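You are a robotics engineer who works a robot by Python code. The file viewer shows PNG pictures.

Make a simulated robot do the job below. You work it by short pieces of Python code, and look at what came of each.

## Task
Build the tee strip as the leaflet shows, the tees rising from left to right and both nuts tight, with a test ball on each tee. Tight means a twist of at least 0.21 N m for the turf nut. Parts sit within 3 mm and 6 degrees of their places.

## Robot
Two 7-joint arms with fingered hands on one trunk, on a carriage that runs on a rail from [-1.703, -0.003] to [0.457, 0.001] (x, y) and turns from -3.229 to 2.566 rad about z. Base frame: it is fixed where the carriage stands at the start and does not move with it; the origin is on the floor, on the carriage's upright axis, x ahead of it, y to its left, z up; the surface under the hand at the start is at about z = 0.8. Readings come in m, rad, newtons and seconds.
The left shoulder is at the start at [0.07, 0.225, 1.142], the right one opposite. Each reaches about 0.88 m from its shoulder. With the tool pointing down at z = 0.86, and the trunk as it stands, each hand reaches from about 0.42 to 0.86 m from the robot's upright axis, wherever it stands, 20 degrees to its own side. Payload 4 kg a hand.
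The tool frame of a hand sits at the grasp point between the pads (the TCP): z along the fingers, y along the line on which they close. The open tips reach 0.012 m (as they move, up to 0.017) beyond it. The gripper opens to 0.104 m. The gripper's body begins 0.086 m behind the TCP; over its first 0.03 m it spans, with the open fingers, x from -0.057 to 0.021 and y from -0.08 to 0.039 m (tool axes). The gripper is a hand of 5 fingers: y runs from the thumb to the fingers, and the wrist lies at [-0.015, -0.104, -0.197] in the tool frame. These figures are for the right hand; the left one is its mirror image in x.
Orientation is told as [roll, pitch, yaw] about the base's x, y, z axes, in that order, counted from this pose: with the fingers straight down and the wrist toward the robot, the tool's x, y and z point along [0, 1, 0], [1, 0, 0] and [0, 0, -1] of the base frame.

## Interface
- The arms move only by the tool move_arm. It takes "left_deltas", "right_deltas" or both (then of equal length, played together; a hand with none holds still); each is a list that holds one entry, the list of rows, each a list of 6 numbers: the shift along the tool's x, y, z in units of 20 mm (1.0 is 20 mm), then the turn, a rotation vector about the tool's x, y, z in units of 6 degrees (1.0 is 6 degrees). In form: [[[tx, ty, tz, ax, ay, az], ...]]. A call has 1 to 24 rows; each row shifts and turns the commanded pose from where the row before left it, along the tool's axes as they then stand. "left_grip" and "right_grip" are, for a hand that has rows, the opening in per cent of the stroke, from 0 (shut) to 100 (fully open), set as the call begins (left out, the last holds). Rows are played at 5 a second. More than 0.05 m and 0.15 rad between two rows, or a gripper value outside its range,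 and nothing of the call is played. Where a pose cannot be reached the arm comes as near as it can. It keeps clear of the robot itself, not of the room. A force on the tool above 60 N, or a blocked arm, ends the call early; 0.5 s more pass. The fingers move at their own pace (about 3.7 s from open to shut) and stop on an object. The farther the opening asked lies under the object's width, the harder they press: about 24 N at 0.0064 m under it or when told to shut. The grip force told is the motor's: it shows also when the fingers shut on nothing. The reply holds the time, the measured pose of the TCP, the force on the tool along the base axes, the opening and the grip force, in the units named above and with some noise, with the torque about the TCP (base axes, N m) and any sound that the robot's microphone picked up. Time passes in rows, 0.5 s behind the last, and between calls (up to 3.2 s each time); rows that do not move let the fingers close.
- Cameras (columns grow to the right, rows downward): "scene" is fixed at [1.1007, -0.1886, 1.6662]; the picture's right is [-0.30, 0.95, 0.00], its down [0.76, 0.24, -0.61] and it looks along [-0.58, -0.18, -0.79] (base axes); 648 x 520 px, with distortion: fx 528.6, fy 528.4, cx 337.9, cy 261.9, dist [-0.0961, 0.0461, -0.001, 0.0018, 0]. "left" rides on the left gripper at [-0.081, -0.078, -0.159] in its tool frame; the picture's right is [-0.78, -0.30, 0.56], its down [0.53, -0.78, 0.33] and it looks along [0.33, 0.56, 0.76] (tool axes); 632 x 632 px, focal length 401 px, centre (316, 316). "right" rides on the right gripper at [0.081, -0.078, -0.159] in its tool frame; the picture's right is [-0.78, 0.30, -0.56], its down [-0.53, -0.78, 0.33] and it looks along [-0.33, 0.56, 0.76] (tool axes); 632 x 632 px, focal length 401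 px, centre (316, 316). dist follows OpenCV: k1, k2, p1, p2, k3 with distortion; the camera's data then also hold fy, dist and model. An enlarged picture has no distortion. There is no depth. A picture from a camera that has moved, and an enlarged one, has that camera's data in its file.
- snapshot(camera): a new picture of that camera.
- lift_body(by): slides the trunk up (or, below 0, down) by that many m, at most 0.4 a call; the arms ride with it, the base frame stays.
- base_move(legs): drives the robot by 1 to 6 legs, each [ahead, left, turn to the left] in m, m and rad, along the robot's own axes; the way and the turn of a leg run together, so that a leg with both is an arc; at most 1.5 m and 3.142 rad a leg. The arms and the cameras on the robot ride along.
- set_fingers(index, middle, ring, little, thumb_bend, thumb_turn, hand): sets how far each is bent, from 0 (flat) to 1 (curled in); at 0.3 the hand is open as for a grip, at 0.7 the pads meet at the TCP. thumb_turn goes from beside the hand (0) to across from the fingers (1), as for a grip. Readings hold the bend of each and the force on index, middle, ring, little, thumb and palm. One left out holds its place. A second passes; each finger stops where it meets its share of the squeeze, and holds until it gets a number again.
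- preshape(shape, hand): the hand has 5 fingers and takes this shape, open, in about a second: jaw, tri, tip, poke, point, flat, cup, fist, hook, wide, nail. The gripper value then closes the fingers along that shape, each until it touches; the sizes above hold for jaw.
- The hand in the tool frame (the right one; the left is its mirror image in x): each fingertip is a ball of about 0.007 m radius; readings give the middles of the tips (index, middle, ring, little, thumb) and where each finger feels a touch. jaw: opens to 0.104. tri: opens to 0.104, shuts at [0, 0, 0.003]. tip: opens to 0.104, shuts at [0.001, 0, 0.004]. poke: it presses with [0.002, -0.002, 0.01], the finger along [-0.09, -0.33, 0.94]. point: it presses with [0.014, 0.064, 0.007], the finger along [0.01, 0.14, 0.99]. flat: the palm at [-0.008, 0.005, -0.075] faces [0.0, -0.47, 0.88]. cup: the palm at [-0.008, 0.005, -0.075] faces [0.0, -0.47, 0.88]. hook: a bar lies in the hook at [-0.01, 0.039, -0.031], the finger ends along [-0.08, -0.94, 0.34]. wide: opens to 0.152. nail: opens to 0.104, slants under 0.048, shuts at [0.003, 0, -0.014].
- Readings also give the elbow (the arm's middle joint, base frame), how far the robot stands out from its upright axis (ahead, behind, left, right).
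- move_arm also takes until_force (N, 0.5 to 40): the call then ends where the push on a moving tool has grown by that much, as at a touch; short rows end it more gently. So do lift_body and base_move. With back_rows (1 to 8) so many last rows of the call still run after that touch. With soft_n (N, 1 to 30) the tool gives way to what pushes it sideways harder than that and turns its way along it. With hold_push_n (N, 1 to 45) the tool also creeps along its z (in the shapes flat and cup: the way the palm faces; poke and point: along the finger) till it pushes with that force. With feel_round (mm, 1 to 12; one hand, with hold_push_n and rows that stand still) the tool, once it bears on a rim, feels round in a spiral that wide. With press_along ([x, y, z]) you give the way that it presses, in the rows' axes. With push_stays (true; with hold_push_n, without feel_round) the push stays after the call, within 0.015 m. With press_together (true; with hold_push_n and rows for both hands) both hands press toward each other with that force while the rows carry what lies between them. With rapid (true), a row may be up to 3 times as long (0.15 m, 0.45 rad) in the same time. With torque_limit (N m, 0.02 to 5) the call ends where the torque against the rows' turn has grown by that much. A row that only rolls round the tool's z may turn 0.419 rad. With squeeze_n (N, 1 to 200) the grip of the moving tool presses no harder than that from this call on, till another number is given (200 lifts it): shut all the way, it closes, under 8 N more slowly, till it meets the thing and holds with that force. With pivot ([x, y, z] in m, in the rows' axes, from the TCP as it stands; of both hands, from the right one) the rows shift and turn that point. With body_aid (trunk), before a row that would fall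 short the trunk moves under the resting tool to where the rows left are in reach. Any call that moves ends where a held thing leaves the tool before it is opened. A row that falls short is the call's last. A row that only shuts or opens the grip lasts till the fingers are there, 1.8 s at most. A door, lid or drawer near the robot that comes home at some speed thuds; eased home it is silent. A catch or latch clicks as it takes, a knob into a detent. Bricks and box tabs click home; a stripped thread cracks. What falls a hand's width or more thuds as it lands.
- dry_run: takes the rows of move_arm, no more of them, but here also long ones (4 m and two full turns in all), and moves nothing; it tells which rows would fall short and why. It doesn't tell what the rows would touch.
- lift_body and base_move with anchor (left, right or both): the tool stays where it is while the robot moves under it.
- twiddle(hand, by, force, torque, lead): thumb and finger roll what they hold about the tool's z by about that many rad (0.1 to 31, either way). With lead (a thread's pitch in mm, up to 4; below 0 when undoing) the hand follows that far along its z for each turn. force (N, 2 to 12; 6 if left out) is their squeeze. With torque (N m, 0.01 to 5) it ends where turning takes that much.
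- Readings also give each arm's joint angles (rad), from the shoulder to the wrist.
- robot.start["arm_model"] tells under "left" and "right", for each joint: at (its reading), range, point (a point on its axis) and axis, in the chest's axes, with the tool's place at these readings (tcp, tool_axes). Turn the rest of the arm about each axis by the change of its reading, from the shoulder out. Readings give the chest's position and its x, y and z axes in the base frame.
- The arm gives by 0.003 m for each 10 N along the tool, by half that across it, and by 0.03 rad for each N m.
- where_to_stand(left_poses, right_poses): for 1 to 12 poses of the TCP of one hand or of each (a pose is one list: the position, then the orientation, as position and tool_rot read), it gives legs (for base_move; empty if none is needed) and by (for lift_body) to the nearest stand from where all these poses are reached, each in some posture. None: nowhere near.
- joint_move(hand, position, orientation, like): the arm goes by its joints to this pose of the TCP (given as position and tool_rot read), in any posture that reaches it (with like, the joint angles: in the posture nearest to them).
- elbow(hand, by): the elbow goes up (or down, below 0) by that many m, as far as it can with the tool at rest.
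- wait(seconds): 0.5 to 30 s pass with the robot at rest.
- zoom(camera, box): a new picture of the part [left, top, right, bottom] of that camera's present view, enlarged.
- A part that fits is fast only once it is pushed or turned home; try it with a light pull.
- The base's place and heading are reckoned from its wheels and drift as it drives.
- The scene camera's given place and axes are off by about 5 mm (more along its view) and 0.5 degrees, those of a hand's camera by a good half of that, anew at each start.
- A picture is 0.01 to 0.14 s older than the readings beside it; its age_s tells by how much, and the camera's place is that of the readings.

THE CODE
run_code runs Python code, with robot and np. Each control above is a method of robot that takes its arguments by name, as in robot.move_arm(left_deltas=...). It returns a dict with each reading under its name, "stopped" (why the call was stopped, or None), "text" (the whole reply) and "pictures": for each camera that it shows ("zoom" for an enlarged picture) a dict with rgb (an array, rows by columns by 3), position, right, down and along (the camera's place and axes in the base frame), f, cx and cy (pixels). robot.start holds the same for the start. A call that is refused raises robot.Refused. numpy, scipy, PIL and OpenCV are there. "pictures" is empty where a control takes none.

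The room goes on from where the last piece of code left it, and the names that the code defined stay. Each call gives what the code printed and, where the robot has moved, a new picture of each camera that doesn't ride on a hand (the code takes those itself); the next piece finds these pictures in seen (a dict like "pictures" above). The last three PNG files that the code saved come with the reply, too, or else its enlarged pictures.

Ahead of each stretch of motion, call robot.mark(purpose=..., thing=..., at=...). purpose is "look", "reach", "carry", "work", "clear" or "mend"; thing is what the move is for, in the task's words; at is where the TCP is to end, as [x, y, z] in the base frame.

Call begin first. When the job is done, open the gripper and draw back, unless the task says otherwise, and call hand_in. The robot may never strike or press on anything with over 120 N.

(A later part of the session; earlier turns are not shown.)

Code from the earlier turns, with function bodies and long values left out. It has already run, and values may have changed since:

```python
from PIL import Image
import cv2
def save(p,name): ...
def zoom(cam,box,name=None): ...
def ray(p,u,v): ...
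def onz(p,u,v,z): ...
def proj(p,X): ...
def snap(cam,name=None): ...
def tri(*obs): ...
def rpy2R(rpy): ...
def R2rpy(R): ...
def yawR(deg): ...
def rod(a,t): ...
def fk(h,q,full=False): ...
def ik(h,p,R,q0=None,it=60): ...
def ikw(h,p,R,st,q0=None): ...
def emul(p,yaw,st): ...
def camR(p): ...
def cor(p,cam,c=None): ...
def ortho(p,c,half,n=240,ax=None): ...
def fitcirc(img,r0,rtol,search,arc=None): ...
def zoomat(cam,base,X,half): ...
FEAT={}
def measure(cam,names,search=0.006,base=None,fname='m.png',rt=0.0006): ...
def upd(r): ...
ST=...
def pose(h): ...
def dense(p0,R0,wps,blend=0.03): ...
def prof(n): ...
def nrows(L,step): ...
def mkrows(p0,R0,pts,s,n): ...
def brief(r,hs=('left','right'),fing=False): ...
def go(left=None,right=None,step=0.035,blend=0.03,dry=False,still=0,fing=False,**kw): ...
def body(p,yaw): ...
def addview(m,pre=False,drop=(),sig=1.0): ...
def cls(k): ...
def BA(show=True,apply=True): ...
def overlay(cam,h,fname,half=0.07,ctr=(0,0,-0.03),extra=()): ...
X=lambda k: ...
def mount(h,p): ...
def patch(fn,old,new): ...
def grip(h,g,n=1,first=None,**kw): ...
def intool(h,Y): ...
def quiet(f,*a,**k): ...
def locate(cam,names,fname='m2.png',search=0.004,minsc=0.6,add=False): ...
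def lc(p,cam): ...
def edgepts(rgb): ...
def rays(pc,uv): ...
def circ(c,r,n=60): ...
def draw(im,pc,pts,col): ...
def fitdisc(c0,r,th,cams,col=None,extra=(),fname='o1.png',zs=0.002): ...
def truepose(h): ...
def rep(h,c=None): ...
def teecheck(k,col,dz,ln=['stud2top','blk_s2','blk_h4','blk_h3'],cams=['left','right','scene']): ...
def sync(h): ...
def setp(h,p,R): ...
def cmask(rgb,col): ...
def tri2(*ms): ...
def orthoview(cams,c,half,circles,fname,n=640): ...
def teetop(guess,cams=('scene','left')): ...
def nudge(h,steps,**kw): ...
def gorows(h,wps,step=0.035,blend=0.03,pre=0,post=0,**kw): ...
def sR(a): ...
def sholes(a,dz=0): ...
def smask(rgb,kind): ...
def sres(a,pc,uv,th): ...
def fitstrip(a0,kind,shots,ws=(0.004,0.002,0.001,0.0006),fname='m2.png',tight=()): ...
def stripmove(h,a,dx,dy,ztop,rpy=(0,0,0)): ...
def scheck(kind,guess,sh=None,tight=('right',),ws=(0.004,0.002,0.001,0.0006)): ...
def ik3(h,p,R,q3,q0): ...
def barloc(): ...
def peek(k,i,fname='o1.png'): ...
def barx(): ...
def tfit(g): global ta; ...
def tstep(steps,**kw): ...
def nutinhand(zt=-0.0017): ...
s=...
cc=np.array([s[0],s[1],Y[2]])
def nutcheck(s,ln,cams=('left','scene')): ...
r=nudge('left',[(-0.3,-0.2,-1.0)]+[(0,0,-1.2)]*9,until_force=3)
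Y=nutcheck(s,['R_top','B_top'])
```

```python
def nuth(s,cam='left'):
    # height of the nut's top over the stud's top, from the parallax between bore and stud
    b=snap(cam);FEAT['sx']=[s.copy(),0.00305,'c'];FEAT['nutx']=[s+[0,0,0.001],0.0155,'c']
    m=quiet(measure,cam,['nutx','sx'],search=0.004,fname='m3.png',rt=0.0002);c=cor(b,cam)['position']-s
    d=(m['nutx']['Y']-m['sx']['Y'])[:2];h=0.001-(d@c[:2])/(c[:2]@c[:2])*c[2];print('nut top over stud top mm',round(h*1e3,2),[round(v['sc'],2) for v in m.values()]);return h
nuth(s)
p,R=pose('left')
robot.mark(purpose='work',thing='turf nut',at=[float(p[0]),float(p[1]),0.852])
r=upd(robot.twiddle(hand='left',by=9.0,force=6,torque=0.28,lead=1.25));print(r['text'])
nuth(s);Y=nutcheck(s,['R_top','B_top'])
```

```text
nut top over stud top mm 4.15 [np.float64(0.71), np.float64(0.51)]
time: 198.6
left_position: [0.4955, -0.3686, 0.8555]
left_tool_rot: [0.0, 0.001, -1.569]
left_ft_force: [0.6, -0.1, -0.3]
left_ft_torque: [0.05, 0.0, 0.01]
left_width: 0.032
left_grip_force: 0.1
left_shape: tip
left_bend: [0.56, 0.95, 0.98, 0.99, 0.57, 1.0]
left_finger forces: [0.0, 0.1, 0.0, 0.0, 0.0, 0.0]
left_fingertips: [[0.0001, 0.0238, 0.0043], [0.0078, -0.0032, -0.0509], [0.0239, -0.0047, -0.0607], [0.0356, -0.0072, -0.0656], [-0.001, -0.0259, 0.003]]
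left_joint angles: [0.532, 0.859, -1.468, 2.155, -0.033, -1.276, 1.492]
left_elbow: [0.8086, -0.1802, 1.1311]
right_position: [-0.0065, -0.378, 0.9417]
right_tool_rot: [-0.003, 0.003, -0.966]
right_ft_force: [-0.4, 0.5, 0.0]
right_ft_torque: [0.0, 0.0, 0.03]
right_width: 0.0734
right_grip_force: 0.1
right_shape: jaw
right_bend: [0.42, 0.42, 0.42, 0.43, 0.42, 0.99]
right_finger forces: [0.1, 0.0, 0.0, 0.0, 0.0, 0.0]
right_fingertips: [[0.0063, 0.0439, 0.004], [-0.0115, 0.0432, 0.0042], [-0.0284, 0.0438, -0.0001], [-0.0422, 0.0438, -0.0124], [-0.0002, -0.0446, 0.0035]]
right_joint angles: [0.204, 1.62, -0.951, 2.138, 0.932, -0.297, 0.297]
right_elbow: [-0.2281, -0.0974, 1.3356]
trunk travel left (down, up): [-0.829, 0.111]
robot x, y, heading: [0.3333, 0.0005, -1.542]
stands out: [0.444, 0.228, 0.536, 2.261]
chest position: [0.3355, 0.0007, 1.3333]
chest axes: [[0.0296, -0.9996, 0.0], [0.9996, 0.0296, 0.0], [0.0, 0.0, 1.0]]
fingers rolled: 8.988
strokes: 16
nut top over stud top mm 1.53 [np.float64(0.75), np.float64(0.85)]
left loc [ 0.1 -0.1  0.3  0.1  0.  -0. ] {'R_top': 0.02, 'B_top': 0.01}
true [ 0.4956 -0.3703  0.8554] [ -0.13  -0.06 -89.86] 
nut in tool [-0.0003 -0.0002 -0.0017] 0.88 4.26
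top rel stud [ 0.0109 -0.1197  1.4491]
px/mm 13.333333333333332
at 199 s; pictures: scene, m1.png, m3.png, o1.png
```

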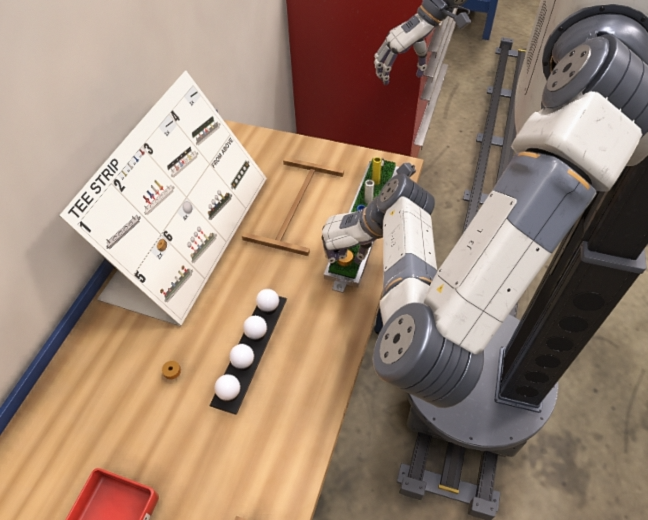

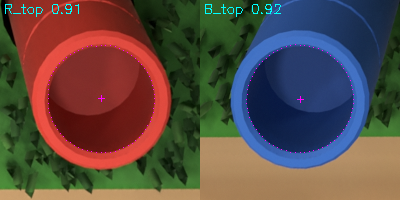

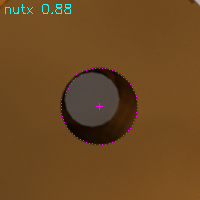

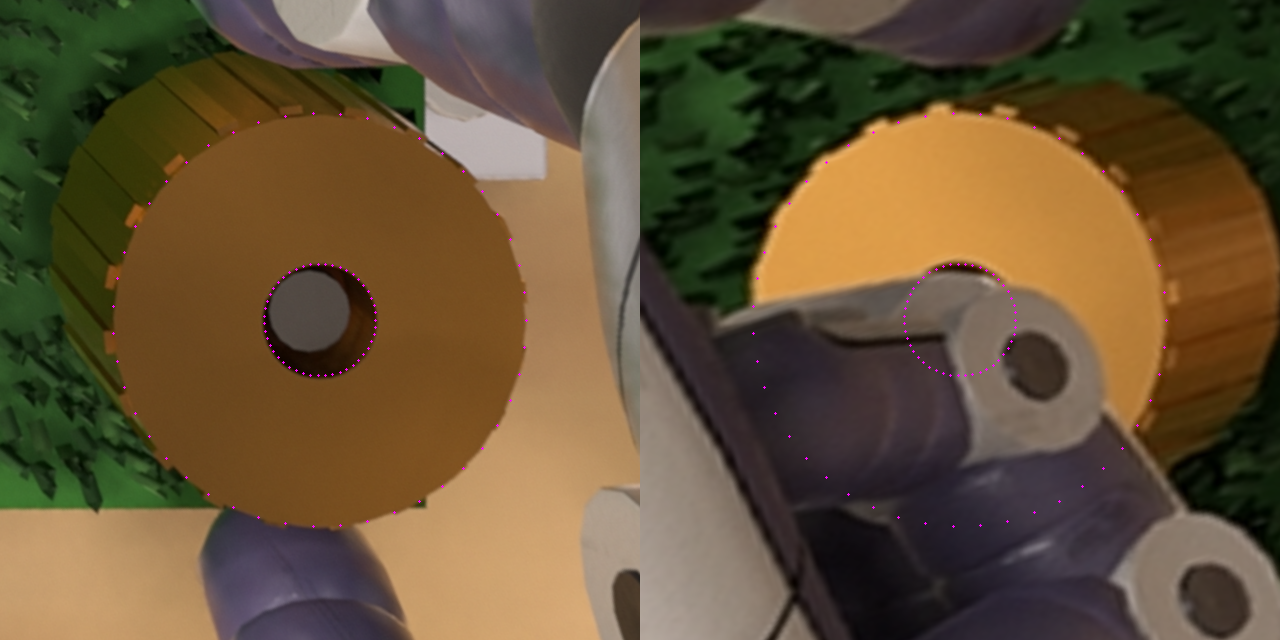

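```python
r=upd(robot.twiddle(hand='left',by=20.0,force=6,torque=0.28,lead=1.3));brief(r,['left'],True);print(r['text'].split('chest axes')[1])
nuth(s);Y=nutcheck(s,['R_top','B_top'])
```

```text
t 277.4 stopped the grip shut on nothing
left [0.4961, -0.3638, 0.8655] [ -0.17   0.34 -77.86] F [0.0, -0.5, 1.3] T [0.0, 0.0, 0.0] w 0.0 g 5.1 q [0.286, 0.764, -1.187, 2.182, -0.098, -1.461, 1.463] el [0.7849, -0.1362, 1.0887]
    {'left_shape': 'tip', 'left_bend': [0.67, 0.96, 0.98, 0.99, 0.7, 1.0], 'left_finger forces': [0.1, 0.0, 0.0, 0.0, 0.0, 0.1], 'left_fingertips': [[-0.001, 0.007, 0.005], [0.0087, -0.0031, -0.0524], [0.0254, -0.0055, -0.0589], [0.0361, -0.0079, -0.0654], [0.0016, -0.0028, 0.0029]]}
    {'left_mean force': [0.37, -0.58, 1.2], 'right_mean force': [0.16, 0.0, 0.1], 'fingers rolled': 16.528, 'strokes': 25}
: [[0.0296, -0.9996, 0.0001], [0.9996, 0.0296, 0.0002], [-0.0002, 0.0, 1.0]]
fingers rolled: 16.528
strokes: 25
stopped: the grip shut on nothing
nut top over stud top mm 1.45 [np.float64(0.51), np.float64(0.43)]
left loc [0.6 0.1 0.2 0.1 0.3 0.3] {'R_top': 0.03, 'B_top': 0.03}
true [ 0.4972 -0.3648  0.8649] [ -0.32   0.27 -77.98] 
nut in tool [ 0.0008 -0.0043 -0.0017] 0.38 3.99
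top rel stud [ 1.9356  9.6442 10.9232]
px/mm 13.333333333333332
at 277 s; pictures: scene, m1.png, m3.png, o1.png
```

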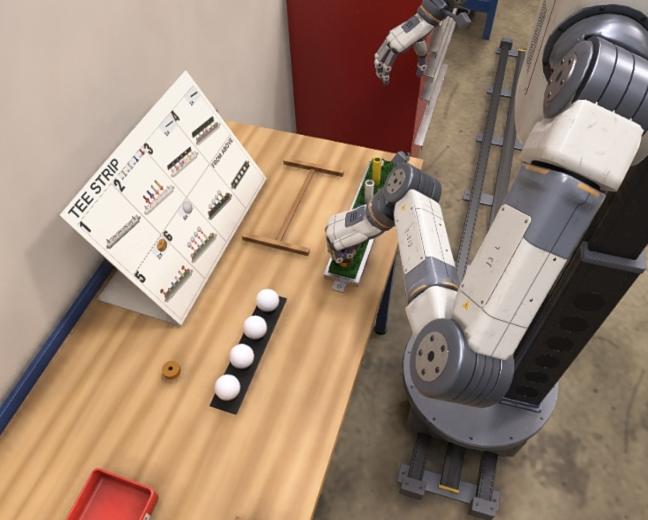

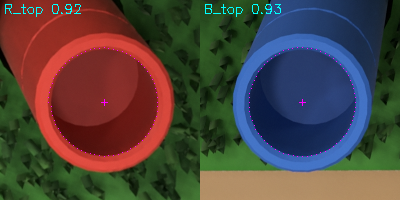

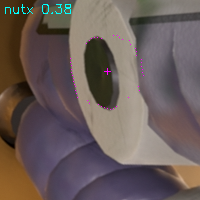

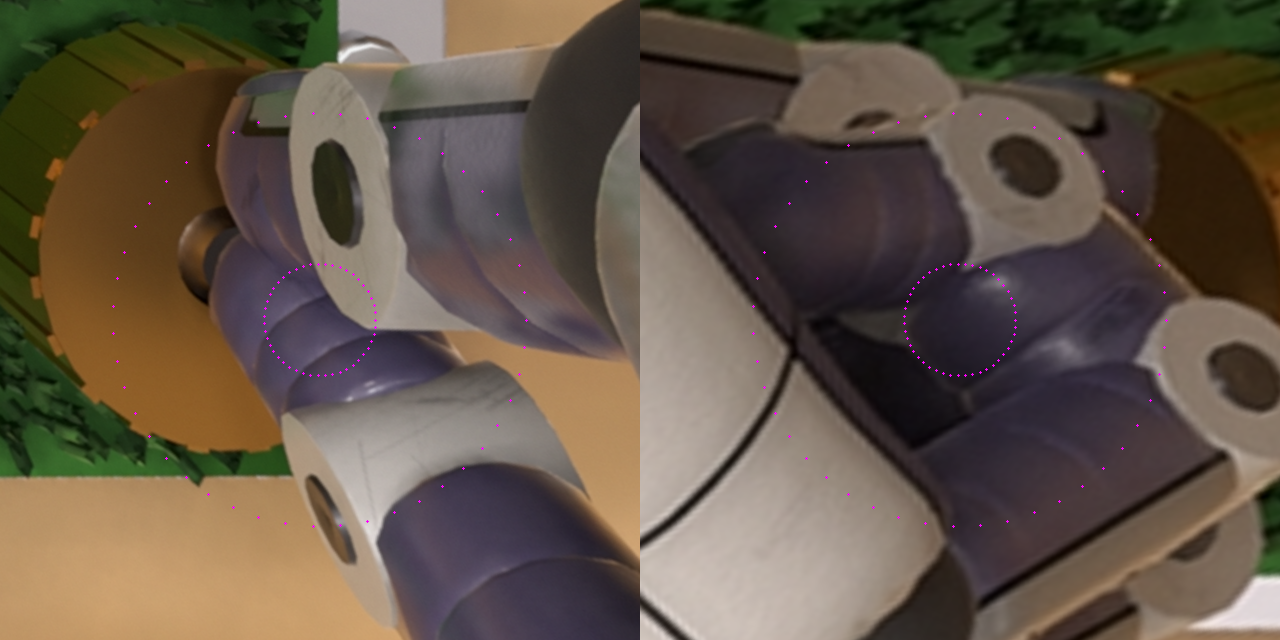

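```python
p,R=sync('left');Rn=yawR(-75);tg=np.array([s[0],s[1],0.8505])-Rn@[0,-0.0006,0]
robot.mark(purpose='mend',thing='turf nut',at=[float(v) for v in tg])
r=nudge('left',[(-0.3,-1,1.5),(-0.3,-1,1),(-0.3,-1,0),(-0.3,-1,0),(-0.3,-1,0),(-0.3,-0.5,0),(0,0,0)],left_grip=44)
setp('left',p+[-0.0018,-0.0055,0.0025],R)
r=gorows('left',[(tg,Rn)],step=0.006)
locate('left',['R_top','B_top','stud1top'],fname='m1.png');p,R=sync('left');print(intool('left',s));nuth(s)
overlay('left','left','o1.png',0.035,(0,0,0));overlay('scene','left','o2.png',0.04,(0,0,0));
```

```text
true [ 0.4972 -0.3648  0.8649] [ -0.32   0.27 -77.98]
t 278.9 stopped None
left [0.4961, -0.3685, 0.8683] [ -0.17   0.34 -77.86] F [0.2, 0.2, 0.2] T [0.0, -0.02, 0.02] w 0.0437 g 0.1 q [0.297, 0.756, -1.178, 2.175, -0.084, -1.464, 1.452] el [0.7818, -0.1426, 1.0894]
    {'left_shape': 'tip', 'left_bend': [0.52, 0.93, 0.95, 0.96, 0.53, 1.0], 'left_finger forces': [0.0, 0.0, 0.0, 0.0, 0.1, 0.0], 'left_fingertips': [[0.0001, 0.03, 0.0039], [0.0097, -0.0043, -0.047], [0.0248, -0.0071, -0.056], [0.0363, -0.0081, -0.0624], [0.0, -0.0313, 0.0028]]}
    {"left joints allow a turn about the tool's z of": [5.236, -1.222]}
t 280.1 stopped None
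left [0.4955, -0.368, 0.852] [  0.23  -0.11 -74.89] F [-0.6, 0.3, 0.4] T [0.02, -0.03, 0.02] w 0.0437 g 0.1 q [0.272, 0.721, -1.18, 2.122, -0.131, -1.477, 1.492] el [0.7758, -0.1365, 1.0745]
    {'left_shape': 'tip', 'left_bend': [0.52, 0.93, 0.95, 0.96, 0.53, 1.0], 'left_finger forces': [0.0, 0.0, 0.1, 0.1, 0.1, 0.0], 'left_fingertips': [[0.0001, 0.03, 0.0039], [0.0097, -0.0043, -0.047], [0.0248, -0.0071, -0.056], [0.0363, -0.0081, -0.0624], [0.0, -0.0313, 0.0028]]}
    {"left joints allow a turn about the tool's z of": [1.571, -1.222]}
left loc [ 0.1  1.6  0.  -0.9  0.2  0.1] {'R_top': 0.03, 'B_top': 0.01, 'stud1top': 0.03}
true [ 0.4963 -0.3705  0.8509] [  0.29  -0.07 -74.95]
[-0.0009 -0.0007 -0.0048]
nut top over stud top mm -1.18 [np.float64(0.75), np.float64(0.85)]
at 280 s; pictures: scene, m3.png, o1.png, o2.png
```

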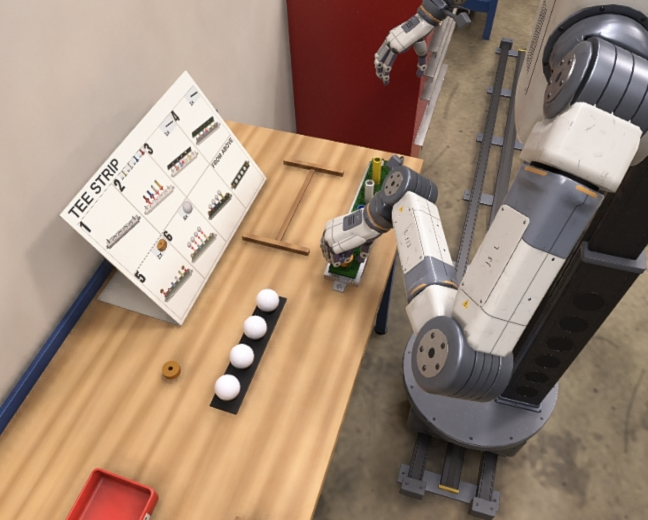

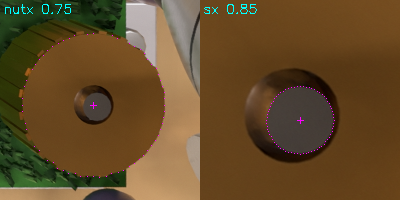

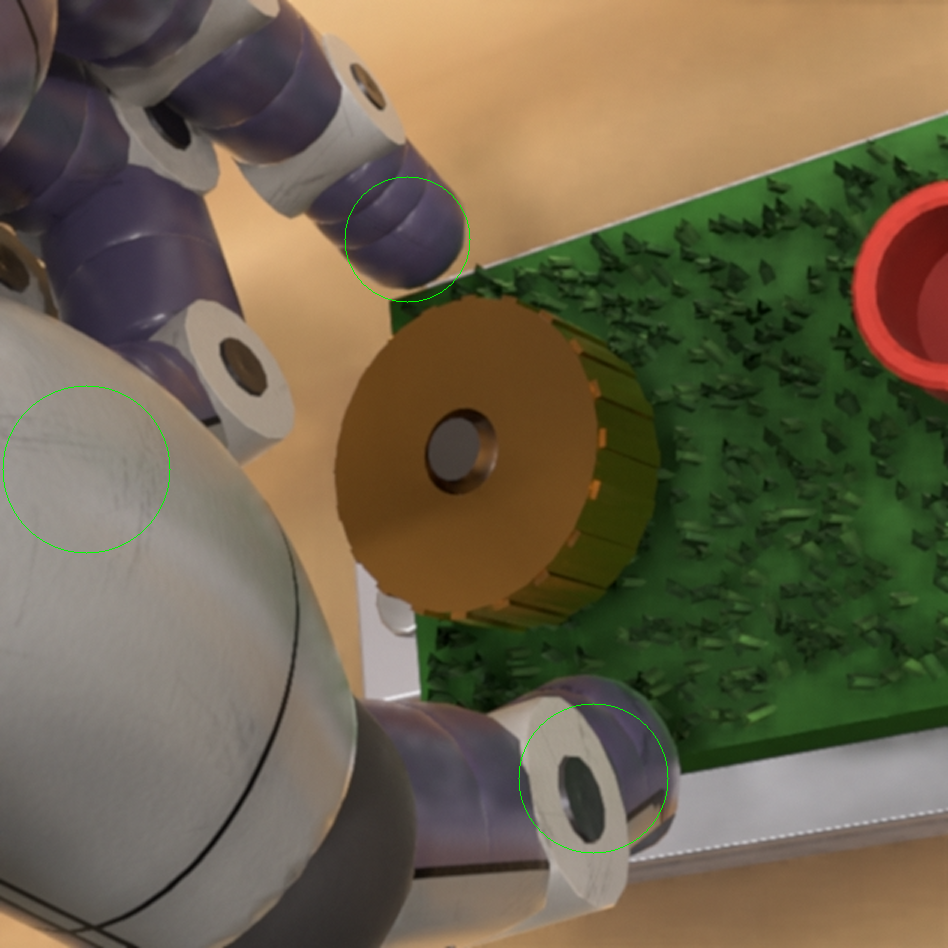

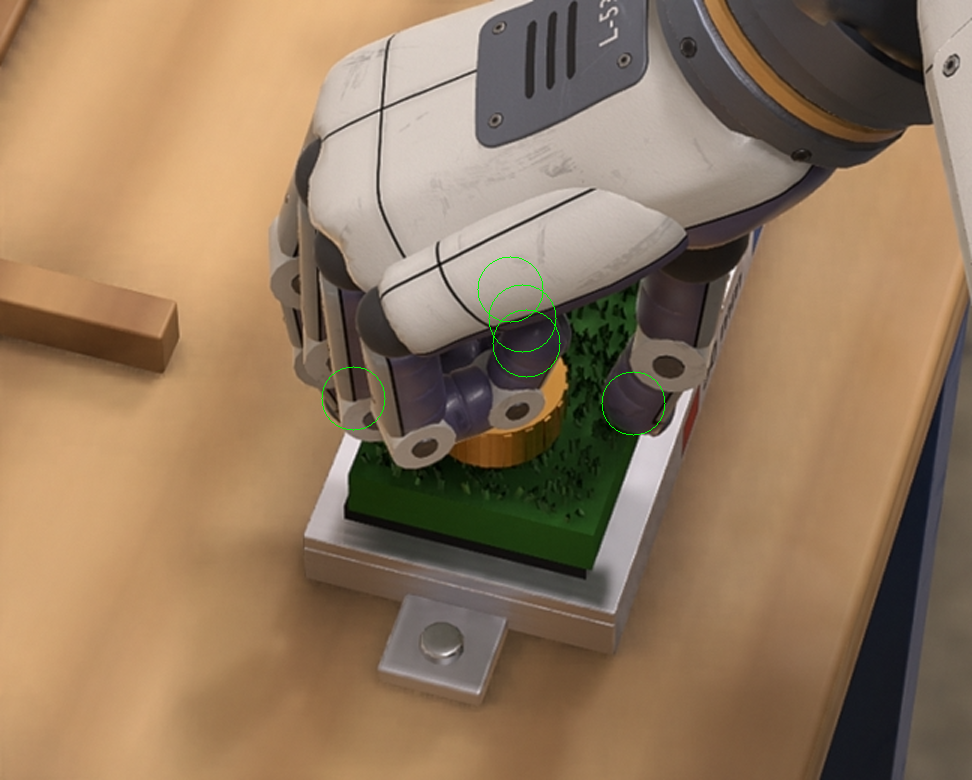

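```python
def knurl(s,h,cam='left'):
    FEAT['nutx']=[s+[0,0,h],0.0155,'c'];m=quiet(measure,cam,['nutx'],search=0.004,fname='m3.png',rt=0.0002)['nutx']
    z=zoomat(cam,snap(cam),m['Y'],0.02);im,res,ax=ortho(cor(z,cam),m['Y'],0.02,500)
    for a in range(0,360,10): cv2.line(im,(int(250+150*np.cos(np.radians(a))),int(250-150*np.sin(np.radians(a)))),(int(250+185*np.cos(np.radians(a))),int(250-185*np.sin(np.radians(a)))),(0,255,255) if a%90==0 else (255,255,255),1)
    return im
k0=knurl(s,-0.0012)
robot.mark(purpose='work',thing='turf nut',at=[float(v) for v in tg])
r=grip('left',0,3,squeeze_n=22)
def turn(n,deg,lim,still=2,**kw):
    r=upd(robot.move_arm(left_deltas=[[[0,0,0,0,0,deg/6.]]*n+[[0.]*6]*still],torque_limit=lim,**kw));brief(r,['left'],True);return r
r=turn(12,3,0.28,0)
k1=knurl(s,-0.0012);nuth(s);Image.fromarray(np.hstack([k0,k1])).save('o1.png')
```

```text
t 282.0 stopped None
left [0.4942, -0.3684, 0.8523] [  0.11  -0.17 -74.89] F [-2.7, 1.0, 0.1] T [-0.01, 0.03, 0.02] w 0.0254 g 22.1 q [0.272, 0.719, -1.182, 2.122, -0.134, -1.475, 1.494] el [0.7755, -0.1385, 1.0775]
    {'left_shape': 'tip', 'left_bend': [0.62, 0.99, 1.0, 1.0, 0.62, 1.0], 'left_finger forces': [18.9, 0.0, 0.0, 0.0, 19.3, 0.1], 'left_fingertips': [[-0.0086, 0.0184, 0.0037], [0.0095, -0.0037, -0.0568], [0.024, -0.0058, -0.0637], [0.0363, -0.0071, -0.0689], [0.0013, -0.0187, 0.0028]], 'left_touch': [[-0.0058, 0.0143, 0.0038], None, None, None, [0.001, -0.0146, 0.0037]]}
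    {'left_mean force': [0.16, 0.51, 0.05], 'right_mean force': [0.18, 0.08, -0.05], "left joints allow a turn about the tool's z of": [1.571, -1.222]}
t 285.4 stopped None
left [0.486, -0.3682, 0.8522] [  -0.34   -0.17 -111.04] F [-15.7, 3.4, 0.2] T [-0.03, 0.08, 0.09] w 0.0221 g 22.2 q [0.421, 0.923, -1.314, 2.131, 0.066, -0.953, 1.07] el [0.8226, -0.151, 1.1338]
    {'left_shape': 'tip', 'left_bend': [0.64, 1.0, 1.0, 1.0, 0.62, 1.0], 'left_finger forces': [18.4, 0.0, 0.0, 0.0, 20.5, 0.0], 'left_fingertips': [[-0.0005, 0.0164, 0.0024], [0.0092, -0.0027, -0.058], [0.0248, -0.0052, -0.065], [0.0373, -0.0045, -0.0706], [-0.0019, -0.0159, 0.0021]], 'left_touch': [[0.0016, 0.0124, 0.0029], None, None, None, [0.0004, -0.012, 0.0023]]}
    {"left joints allow a turn about the tool's z of": [0.873, -1.92]}
nut top over stud top mm -1.31 [np.float64(0.46), np.float64(0.85)]
at 285 s; pictures: scene, m3.png, o1.png
```

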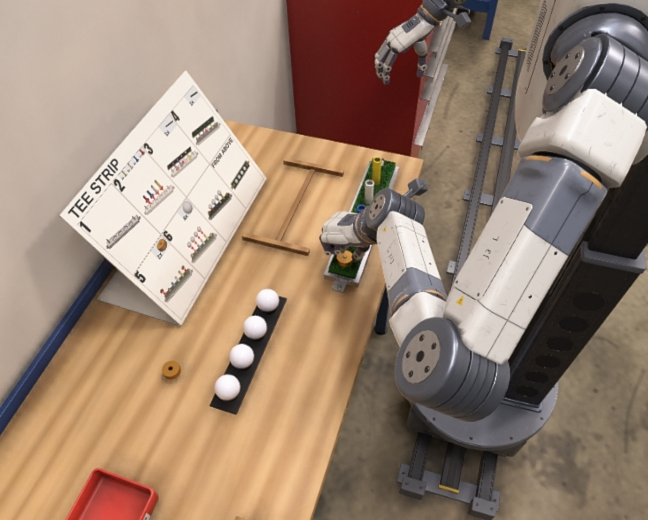

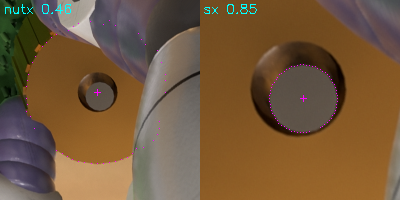

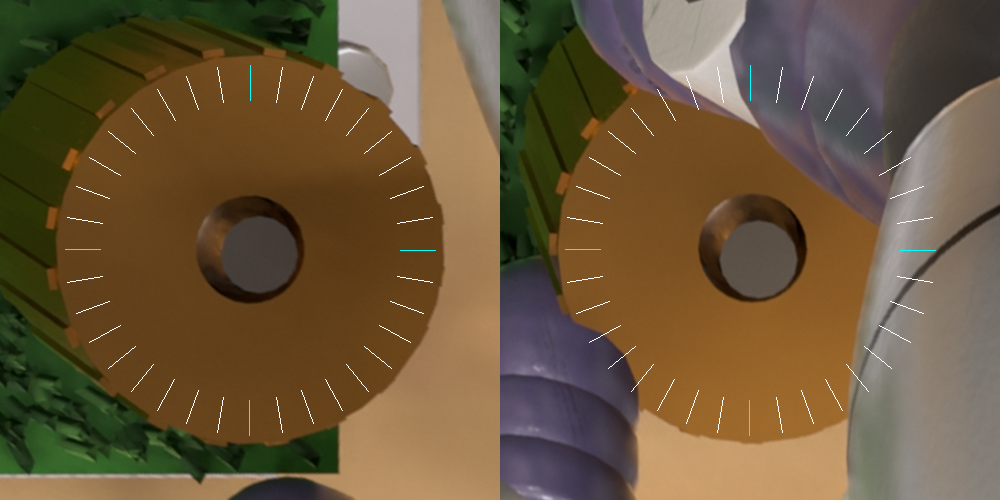

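```python
robot.mark(purpose='mend',thing='turf nut',at=[float(s[0]),float(s[1]),0.851])
r=grip('left',48,1)
locate('left',['R_top','B_top','stud1top'],fname='m1.png');p,R=sync('left');nuth(s)
Rn=yawR(-50)
r=gorows('left',[([p[0],p[1],0.868],R),([s[0]-0.002,s[1]-0.001,0.88],Rn)],step=0.04,blend=0.01)
r=upd(robot.preshape(shape='tri',hand='left'));brief(r,['left'],True)
L9=snap('left','l.png');overlay('scene','left','o2.png',0.06,(0,0,0));
```

```text
t 287.5 stopped None
left [0.4873, -0.3661, 0.8516] [  -0.34   -0.17 -111.04] F [-0.6, 0.1, 0.7] T [0.0, -0.01, 0.01] w 0.0514 g 0.1 q [0.419, 0.923, -1.312, 2.131, 0.066, -0.956, 1.066] el [0.8237, -0.1495, 1.1338]
    {'left_shape': 'tip', 'left_bend': [0.5, 0.93, 0.95, 0.96, 0.5, 1.0], 'left_finger forces': [0.1, 0.0, 0.0, 0.0, 0.0, 0.1], 'left_fingertips': [[-0.0001, 0.0319, 0.0044], [0.0094, -0.0037, -0.0472], [0.0245, -0.0066, -0.0555], [0.036, -0.0082, -0.0625], [-0.0003, -0.0332, 0.003]]}
    {'left_mean force': [-4.08, -1.67, 0.12], 'right_mean force': [-0.02, -0.08, -0.03], "left joints allow a turn about the tool's z of": [0.873, -1.92]}
left loc [-0.4 -0.1  1.5 -0.4 -0.2 -1.8] {'R_top': 0.04, 'B_top': 0.07, 'stud1top': 0.05}
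true [ 0.4881 -0.368   0.8511] [  -0.34   -0.32 -111.07]
nut top over stud top mm -1.14 [np.float64(0.69), np.float64(0.85)]
t 290.2 stopped None
left [0.501, -0.371, 0.8825] [  0.52  -0.11 -49.96] F [-0.1, 0.4, 0.2] T [-0.03, -0.04, 0.01] w 0.0512 g 0.0 q [0.269, 0.564, -1.086, 2.121, -0.147, -1.864, 1.703] el [0.7314, -0.147, 1.0513]
    {'left_shape': 'tip', 'left_bend': [0.5, 0.93, 0.95, 0.96, 0.5, 1.0], 'left_finger forces': [0.0, 0.0, 0.0, 0.1, 0.0, 0.0], 'left_fingertips': [[-0.0001, 0.0319, 0.0044], [0.0094, -0.0037, -0.0472], [0.0245, -0.0066, -0.0555], [0.036, -0.0082, -0.0625], [-0.0003, -0.0332, 0.003]]}
    {"left joints allow a turn about the tool's z of": [5.585, -0.698]}
t 291.1 stopped None
left [0.5011, -0.3711, 0.8825] [  0.69  -0.17 -50.13] F [-0.4, 0.2, -0.1] T [0.01, -0.01, 0.0] w 0.0988 g 0.1 q [0.271, 0.564, -1.087, 2.121, -0.147, -1.864, 1.702] el [0.7314, -0.147, 1.0513]
    {'left_shape': 'tri', 'left_bend': [0.32, 0.35, 0.95, 0.96, 0.3, 0.97], 'left_finger forces': [0.1, 0.0, 0.0, 0.0, 0.0, 0.1], 'left_fingertips': [[-0.0089, 0.0575, 0.0037], [0.0097, 0.0529, 0.0045], [0.0245, -0.0066, -0.0555], [0.036, -0.0082, -0.0625], [0.0004, -0.0591, 0.0025]]}
at 291 s; pictures: scene, m3.png, l.png, o2.png
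```

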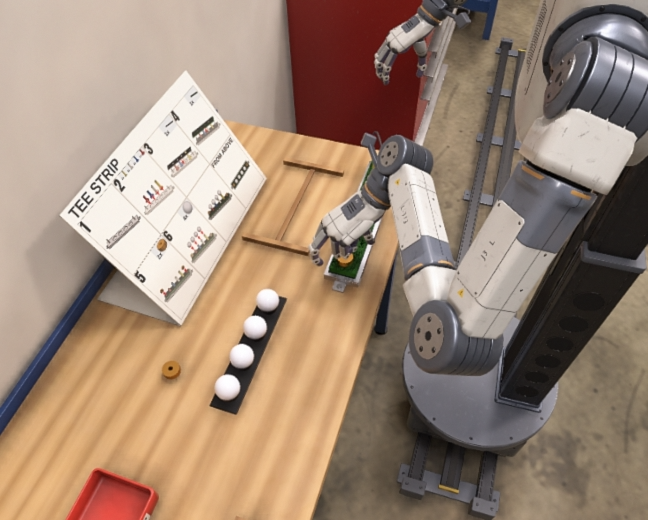

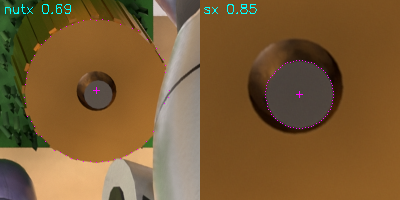

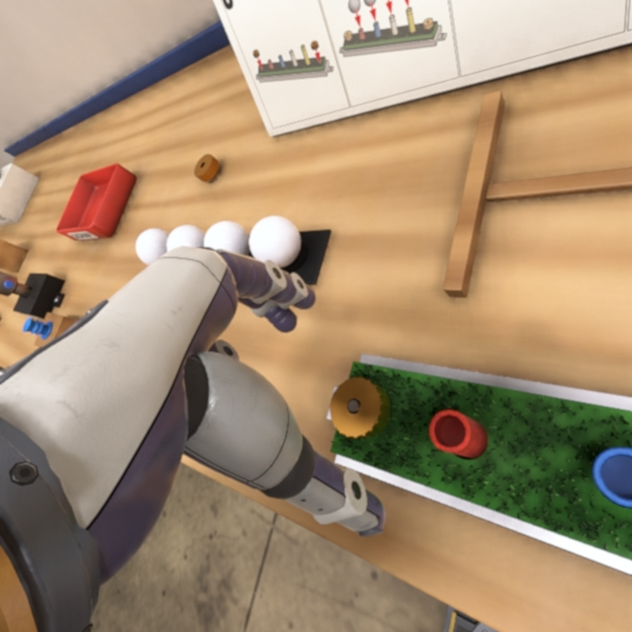

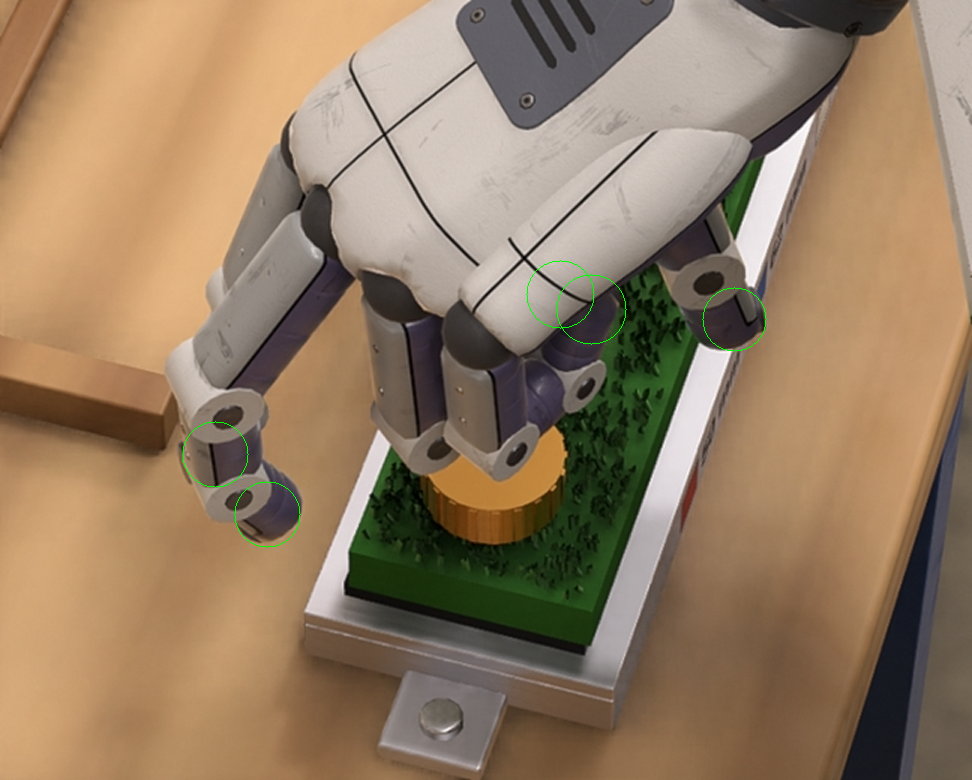

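```python
import inspect
print({k:np.round(X(k),4).tolist() for k in FEAT})
snap('left','l.png'); snap('scene','s.png')
```

```text
{'red_top': [0.6669, -0.3271, 0.85], 'blue_top': [0.847, -0.347, 0.8623], 'white_top': [0.5927, -0.35, 0.875], 'yel_top': [0.7486, -0.411, 0.8881], 'ball1': [0.6215, -0.4846, 0.8312], 'ball2': [0.6836, -0.4844, 0.8312], 'ball3': [0.7456, -0.4842, 0.8312], 'ball4': [0.8076, -0.4841, 0.8312], 'nut1': [0.6845, -0.5753, 0.818], 'nut2': [0.8014, -0.6008, 0.818], 'stud1top': [0.4952, -0.3701, 0.8557], 'stud2top': [0.1994, -0.3707, 0.8557], 'pock3': [0.3165, -0.3705, 0.8166], 'pock4': [0.2546, -0.3705, 0.8166], 'blk_h1': [0.4409, -0.575, 0.8201], 'blk_h2': [0.379, -0.5752, 0.8201], 'blk_h3': [0.3171, -0.5753, 0.8201], 'blk_h4': [0.255, -0.5755, 0.8201], 'turf_h1': [0.3847, -0.3965, 0.8298], 'turf_h2': [0.3274, -0.42, 0.8297], 'turf_h3': [0.2703, -0.4435, 0.8297], 'turf_h4': [0.2132, -0.467, 0.8297], 'blk_s1': [0.4959, -0.5749, 0.8201], 'blk_s2': [0.2, -0.5757, 0.8201], 'turf_s1': [0.4353, -0.3757, 0.8298], 'turf_s2': [0.1634, -0.4877, 0.8298], 'red_fl': [0.6648, -0.3231, 0.8113], 'blue_fl': [0.8429, -0.3431, 0.8112], 'white_fl': [0.5915, -0.3458, 0.8109], 'yel_fl': [0.7452, -0.4061, 0.812], 'nut1o': [0.6812, -0.5684, 0.8266], 'nut2o': [0.7968, -0.5938, 0.8262], 'pock1': [0.4404, -0.37, 0.8165], 'pock2': [0.3786, -0.3702, 0.8166], 'yel2_top': [0.7675, -0.3137, 0.8865], 'Y_top': [0.255, -0.3704, 0.8996], 'tmp_top': [0.4414, -0.37, 0.8625], 'W_top': [0.3165, -0.3701, 0.8873], 'B_top': [0.3794, -0.3698, 0.874], 'R_top': [0.441, -0.37, 0.8617], 'nutx': [0.4952, -0.3701, 0.8567], 'sx': [0.4952, -0.3701, 0.8557]}
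at 291 s; pictures: l.png, s.png
```

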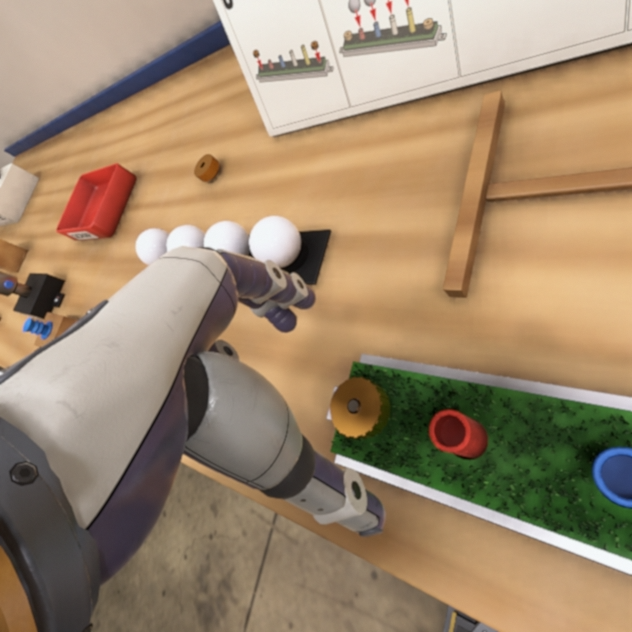

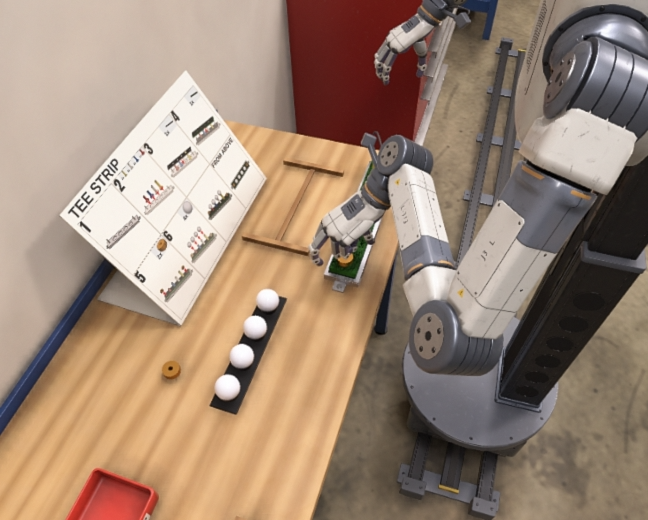

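```python
print({k:v for k,v in ST.items() if k.startswith('left')})
m=locate('left',['R_top','stud1top','ball1','nut2','B_top'])
rep('left')
h=nuth(s)
im0=knurl(s,h); Image.fromarray(im0).save('k0.png')
print(ST['text'])
```

```text
{'left_position': [0.5011, -0.3711, 0.8825], 'left_tool_rot': [0.012, -0.003, -0.875], 'left_ft_force': [-0.4, 0.2, -0.1], 'left_ft_torque': [0.01, -0.01, 0.0], 'left_width': 0.0988, 'left_grip_force': 0.1, 'left_shape': 'tri', 'left_bend': [0.32, 0.35, 0.95, 0.96, 0.3, 0.97], 'left_finger forces': [0.1, 0.0, 0.0, 0.0, 0.0, 0.1], 'left_fingertips': [[-0.0089, 0.0575, 0.0037], [0.0097, 0.0529, 0.0045], [0.0245, -0.0066, -0.0555], [0.036, -0.0082, -0.0625], [0.0004, -0.0591, 0.0025]], 'left_joint angles': [0.271, 0.564, -1.087, 2.121, -0.147, -1.864, 1.702], 'left_elbow': [0.7314, -0.147, 1.0513], "left joints allow a turn about the tool's z of": [5.585, -0.698], 'left_mean force': [-4.08, -1.67, 0.12], 'left_touch': [[0.0016, 0.0124, 0.0029], None, None, None, [0.0004, -0.012, 0.0023]]}
left loc [ 0.4  1.2 -0.6  1.5 -1.1 -0.6] {'R_top': 0.07, 'stud1top': 0.13, 'ball1': 0.16, 'nut2': 0.07, 'B_top': 0.17}
true [ 0.5012 -0.3733  0.8799] [  0.59  -0.4  -50.14] 
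nut top over stud top mm -1.21 [np.float64(0.7), np.float64(0.83)]
time: 291.1
left_position: [0.5011, -0.3711, 0.8825]
left_tool_rot: [0.012, -0.003, -0.875]
left_ft_force: [-0.4, 0.2, -0.1]
left_ft_torque: [0.01, -0.01, 0.0]
left_width: 0.0988
left_grip_force: 0.1
left_shape: tri
left_bend: [0.32, 0.35, 0.95, 0.96, 0.3, 0.97]
left_finger forces: [0.1, 0.0, 0.0, 0.0, 0.0, 0.1]
left_fingertips: [[-0.0089, 0.0575, 0.0037], [0.0097, 0.0529, 0.0045], [0.0245, -0.0066, -0.0555], [0.036, -0.0082, -0.0625], [0.0004, -0.0591, 0.0025]]
left_joint angles: [0.271, 0.564, -1.087, 2.121, -0.147, -1.864, 1.702]
left_elbow: [0.7314, -0.147, 1.0513]
right_position: [-0.0066, -0.3781, 0.9404]
right_tool_rot: [-0.003, 0.003, -0.966]
right_ft_force: [0.0, 0.0, -0.6]
right_ft_torque: [0.0, -0.01, 0.01]
right_width: 0.0734
right_grip_force: 0.1
right_shape: jaw
right_bend: [0.42, 0.42, 0.42, 0.43, 0.42, 0.99]
right_finger forces: [0.1, 0.0, 0.0, 0.0, 0.1, 0.0]
right_fingertips: [[0.0063, 0.0439, 0.004], [-0.0115, 0.0432, 0.0042], [-0.0284, 0.0438, -0.0001], [-0.0422, 0.0438, -0.0124], [-0.0002, -0.0446, 0.0035]]
right_joint angles: [0.204, 1.62, -0.951, 2.138, 0.932, -0.297, 0.297]
right_elbow: [-0.2281, -0.0974, 1.3356]
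trunk travel left (down, up): [-0.828, 0.112]
robot x, y, heading: [0.3333, 0.0005, -1.542]
stands out: [0.444, 0.228, 0.466, 2.261]
chest position: [0.3345, 0.0006, 1.3345]
chest axes: [[0.0296, -0.9996, 0.0], [0.9996, 0.0296, 0.0], [0.0, 0.0, 1.0]]
at 291 s; pictures: m2.png, m3.png, k0.png
```

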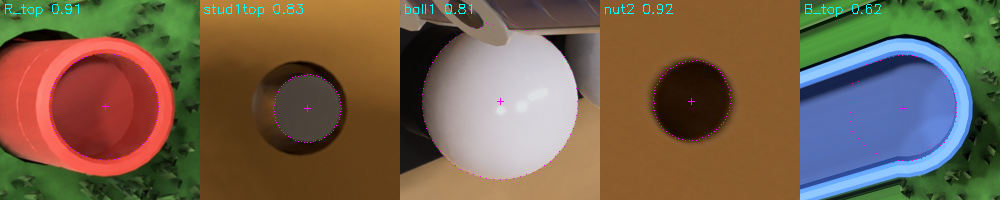

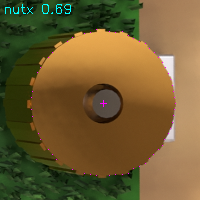

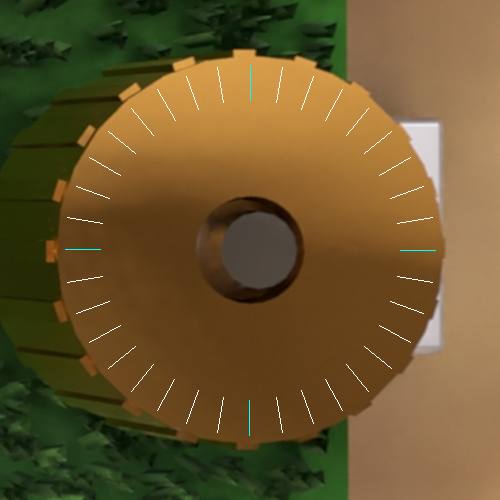

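```python
for i in range(3):
    m=locate('left',['R_top','stud1top','ball1','nut2'])
    rep('left')
    po=next(iter(m.values()))['pose'];print(po['position'])
```

```text
left loc [ 0.3  0.8 -1.   0.6 -0.8 -0.6] {'R_top': 0.09, 'stud1top': 0.1, 'ball1': 0.06, 'nut2': 0.03}
true [ 0.5009 -0.3733  0.8803] [  0.59  -0.35 -50.11] 
[ 0.3875 -0.3655  1.0393]
left loc [ 0.3  0.9 -1.   0.6 -0.8 -0.6] {'R_top': 0.09, 'stud1top': 0.1, 'ball1': 0.06, 'nut2': 0.03}
true [ 0.5009 -0.3733  0.8803] [  0.59  -0.35 -50.11] 
[ 0.3875 -0.3655  1.0393]
left loc [ 0.3  0.8 -1.   0.6 -0.7 -0.6] {'R_top': 0.09, 'stud1top': 0.1, 'ball1': 0.06, 'nut2': 0.03}
true [ 0.5009 -0.3733  0.8804] [  0.59  -0.35 -50.11] 
[ 0.3875 -0.3655  1.0393]
at 291 s; pictures: m2.png
```

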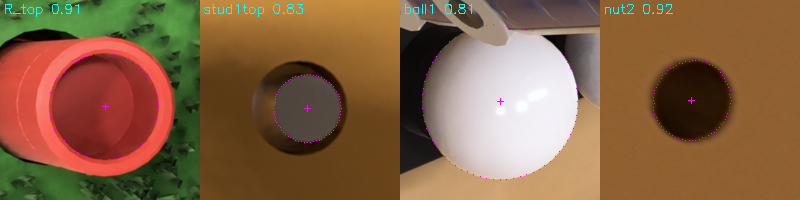

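```python
sync('left')
tg=np.array([s[0],s[1],0.8510])
robot.mark(purpose='reach',thing='turf nut',at=tg.tolist())
r=gorows('left',[(tg+[0,0,0.012],yawR(-48)),(tg,yawR(-48))],step=0.005,blend=0.01,post=1,left_grip=44)
m=locate('left',['R_top','stud1top','ball1','nut2']);rep('left',np.array([s[0],s[1],0.8485]))
overlay('left','left','o1.png',half=0.05,ctr=(0,0,0))
```

```text
true [ 0.5009 -0.3733  0.8804] [  0.59  -0.35 -50.11]
t 293.3 stopped None
left [0.4946, -0.3688, 0.8514] [ -0.17   0.23 -47.9 ] F [-0.6, -0.3, 0.5] T [0.01, -0.02, 0.0] w 0.0451 g 0.1 q [0.229, 0.538, -1.093, 2.042, -0.185, -1.803, 1.759] el [0.7226, -0.1346, 1.0425]
    {'left_shape': 'tri', 'left_bend': [0.52, 0.52, 0.95, 0.96, 0.53, 1.0], 'left_finger forces': [0.0, 0.0, 0.1, 0.0, 0.0, 0.1], 'left_fingertips': [[-0.0085, 0.0298, 0.0038], [0.009, 0.0298, 0.0041], [0.0244, -0.0068, -0.0555], [0.0368, -0.0081, -0.0625], [-0.0001, -0.0318, 0.0026]]}
    {"left joints allow a turn about the tool's z of": [2.094, -0.873]}
left loc [ 0.   1.2  0.2  1.3 -1.3 -0.6] {'R_top': 0.12, 'stud1top': 0.15, 'ball1': 0.02, 'nut2': 0.02}
true [ 0.4953 -0.3697  0.8514] [ -0.25   0.11 -47.91] [-0.0003  0.0002  0.0029]
at 293 s; pictures: scene, m2.png, o1.png
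```

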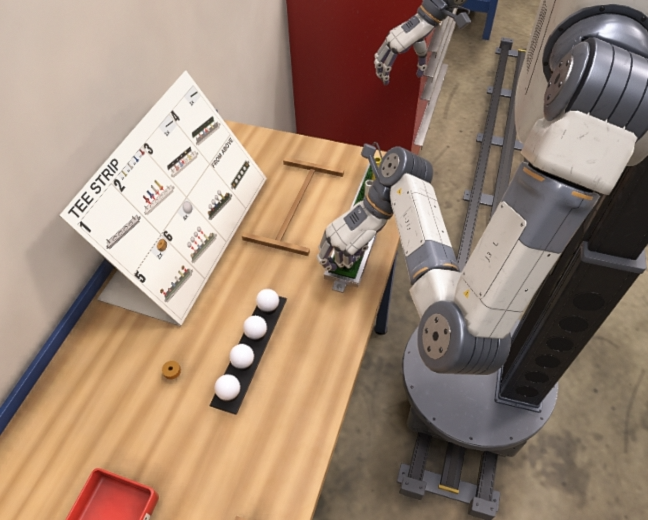

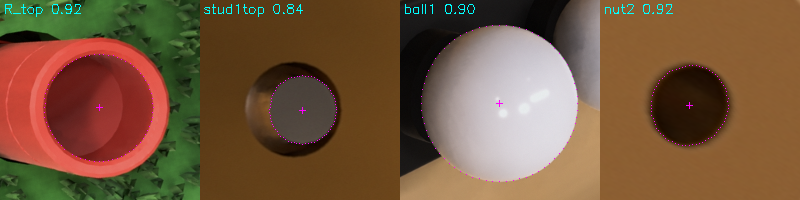

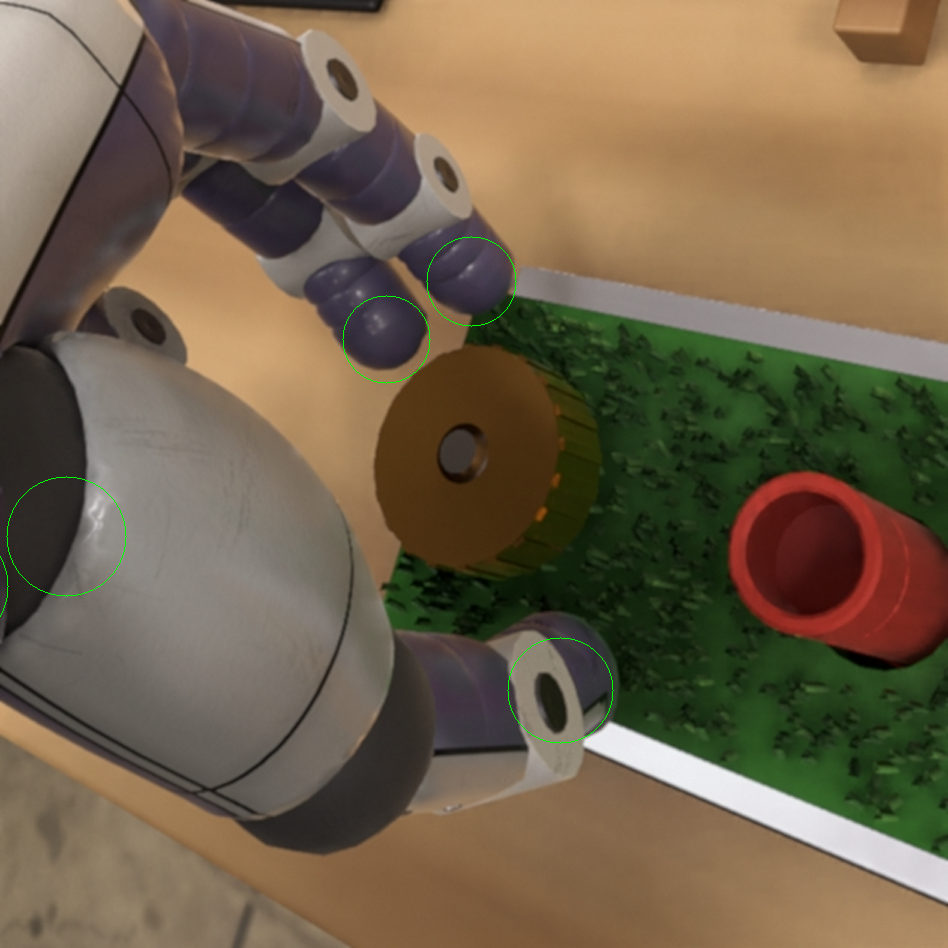

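```python
robot.mark(purpose='work',thing='turf nut',at=tg.tolist())
r=grip('left',10,5,squeeze_n=22)
overlay('left','left','o1.png',half=0.05,ctr=(0,0,0))
```

```text
t 295.2 stopped None
left [0.4946, -0.369, 0.851] [ -0.17   0.23 -47.9 ] F [0.8, -0.6, 0.7] T [0.02, 0.03, 0.02] w 0.0204 g 22.1 q [0.229, 0.536, -1.093, 2.04, -0.185, -1.803, 1.759] el [0.7212, -0.135, 1.0432]
    {'left_shape': 'tri', 'left_bend': [0.61, 0.61, 1.0, 1.0, 0.61, 1.0], 'left_finger forces': [10.4, 11.4, 0.1, 0.0, 21.4, 0.1], 'left_fingertips': [[-0.0086, 0.0181, 0.0047], [0.0089, 0.019, 0.0042], [0.0252, -0.006, -0.0643], [0.0355, -0.0073, -0.0684], [-0.0005, -0.0191, 0.0026]], 'left_touch': [[-0.0086, 0.0139, 0.0042], [0.0083, 0.0134, 0.0037], None, None, [0.0001, -0.0153, 0.0034]]}
    {'left_mean force': [-0.18, -0.27, 0.24], 'right_mean force': [0.07, -0.03, -0.12], "left joints allow a turn about the tool's z of": [2.094, -0.873]}
at 295 s; pictures: scene, o1.png
```

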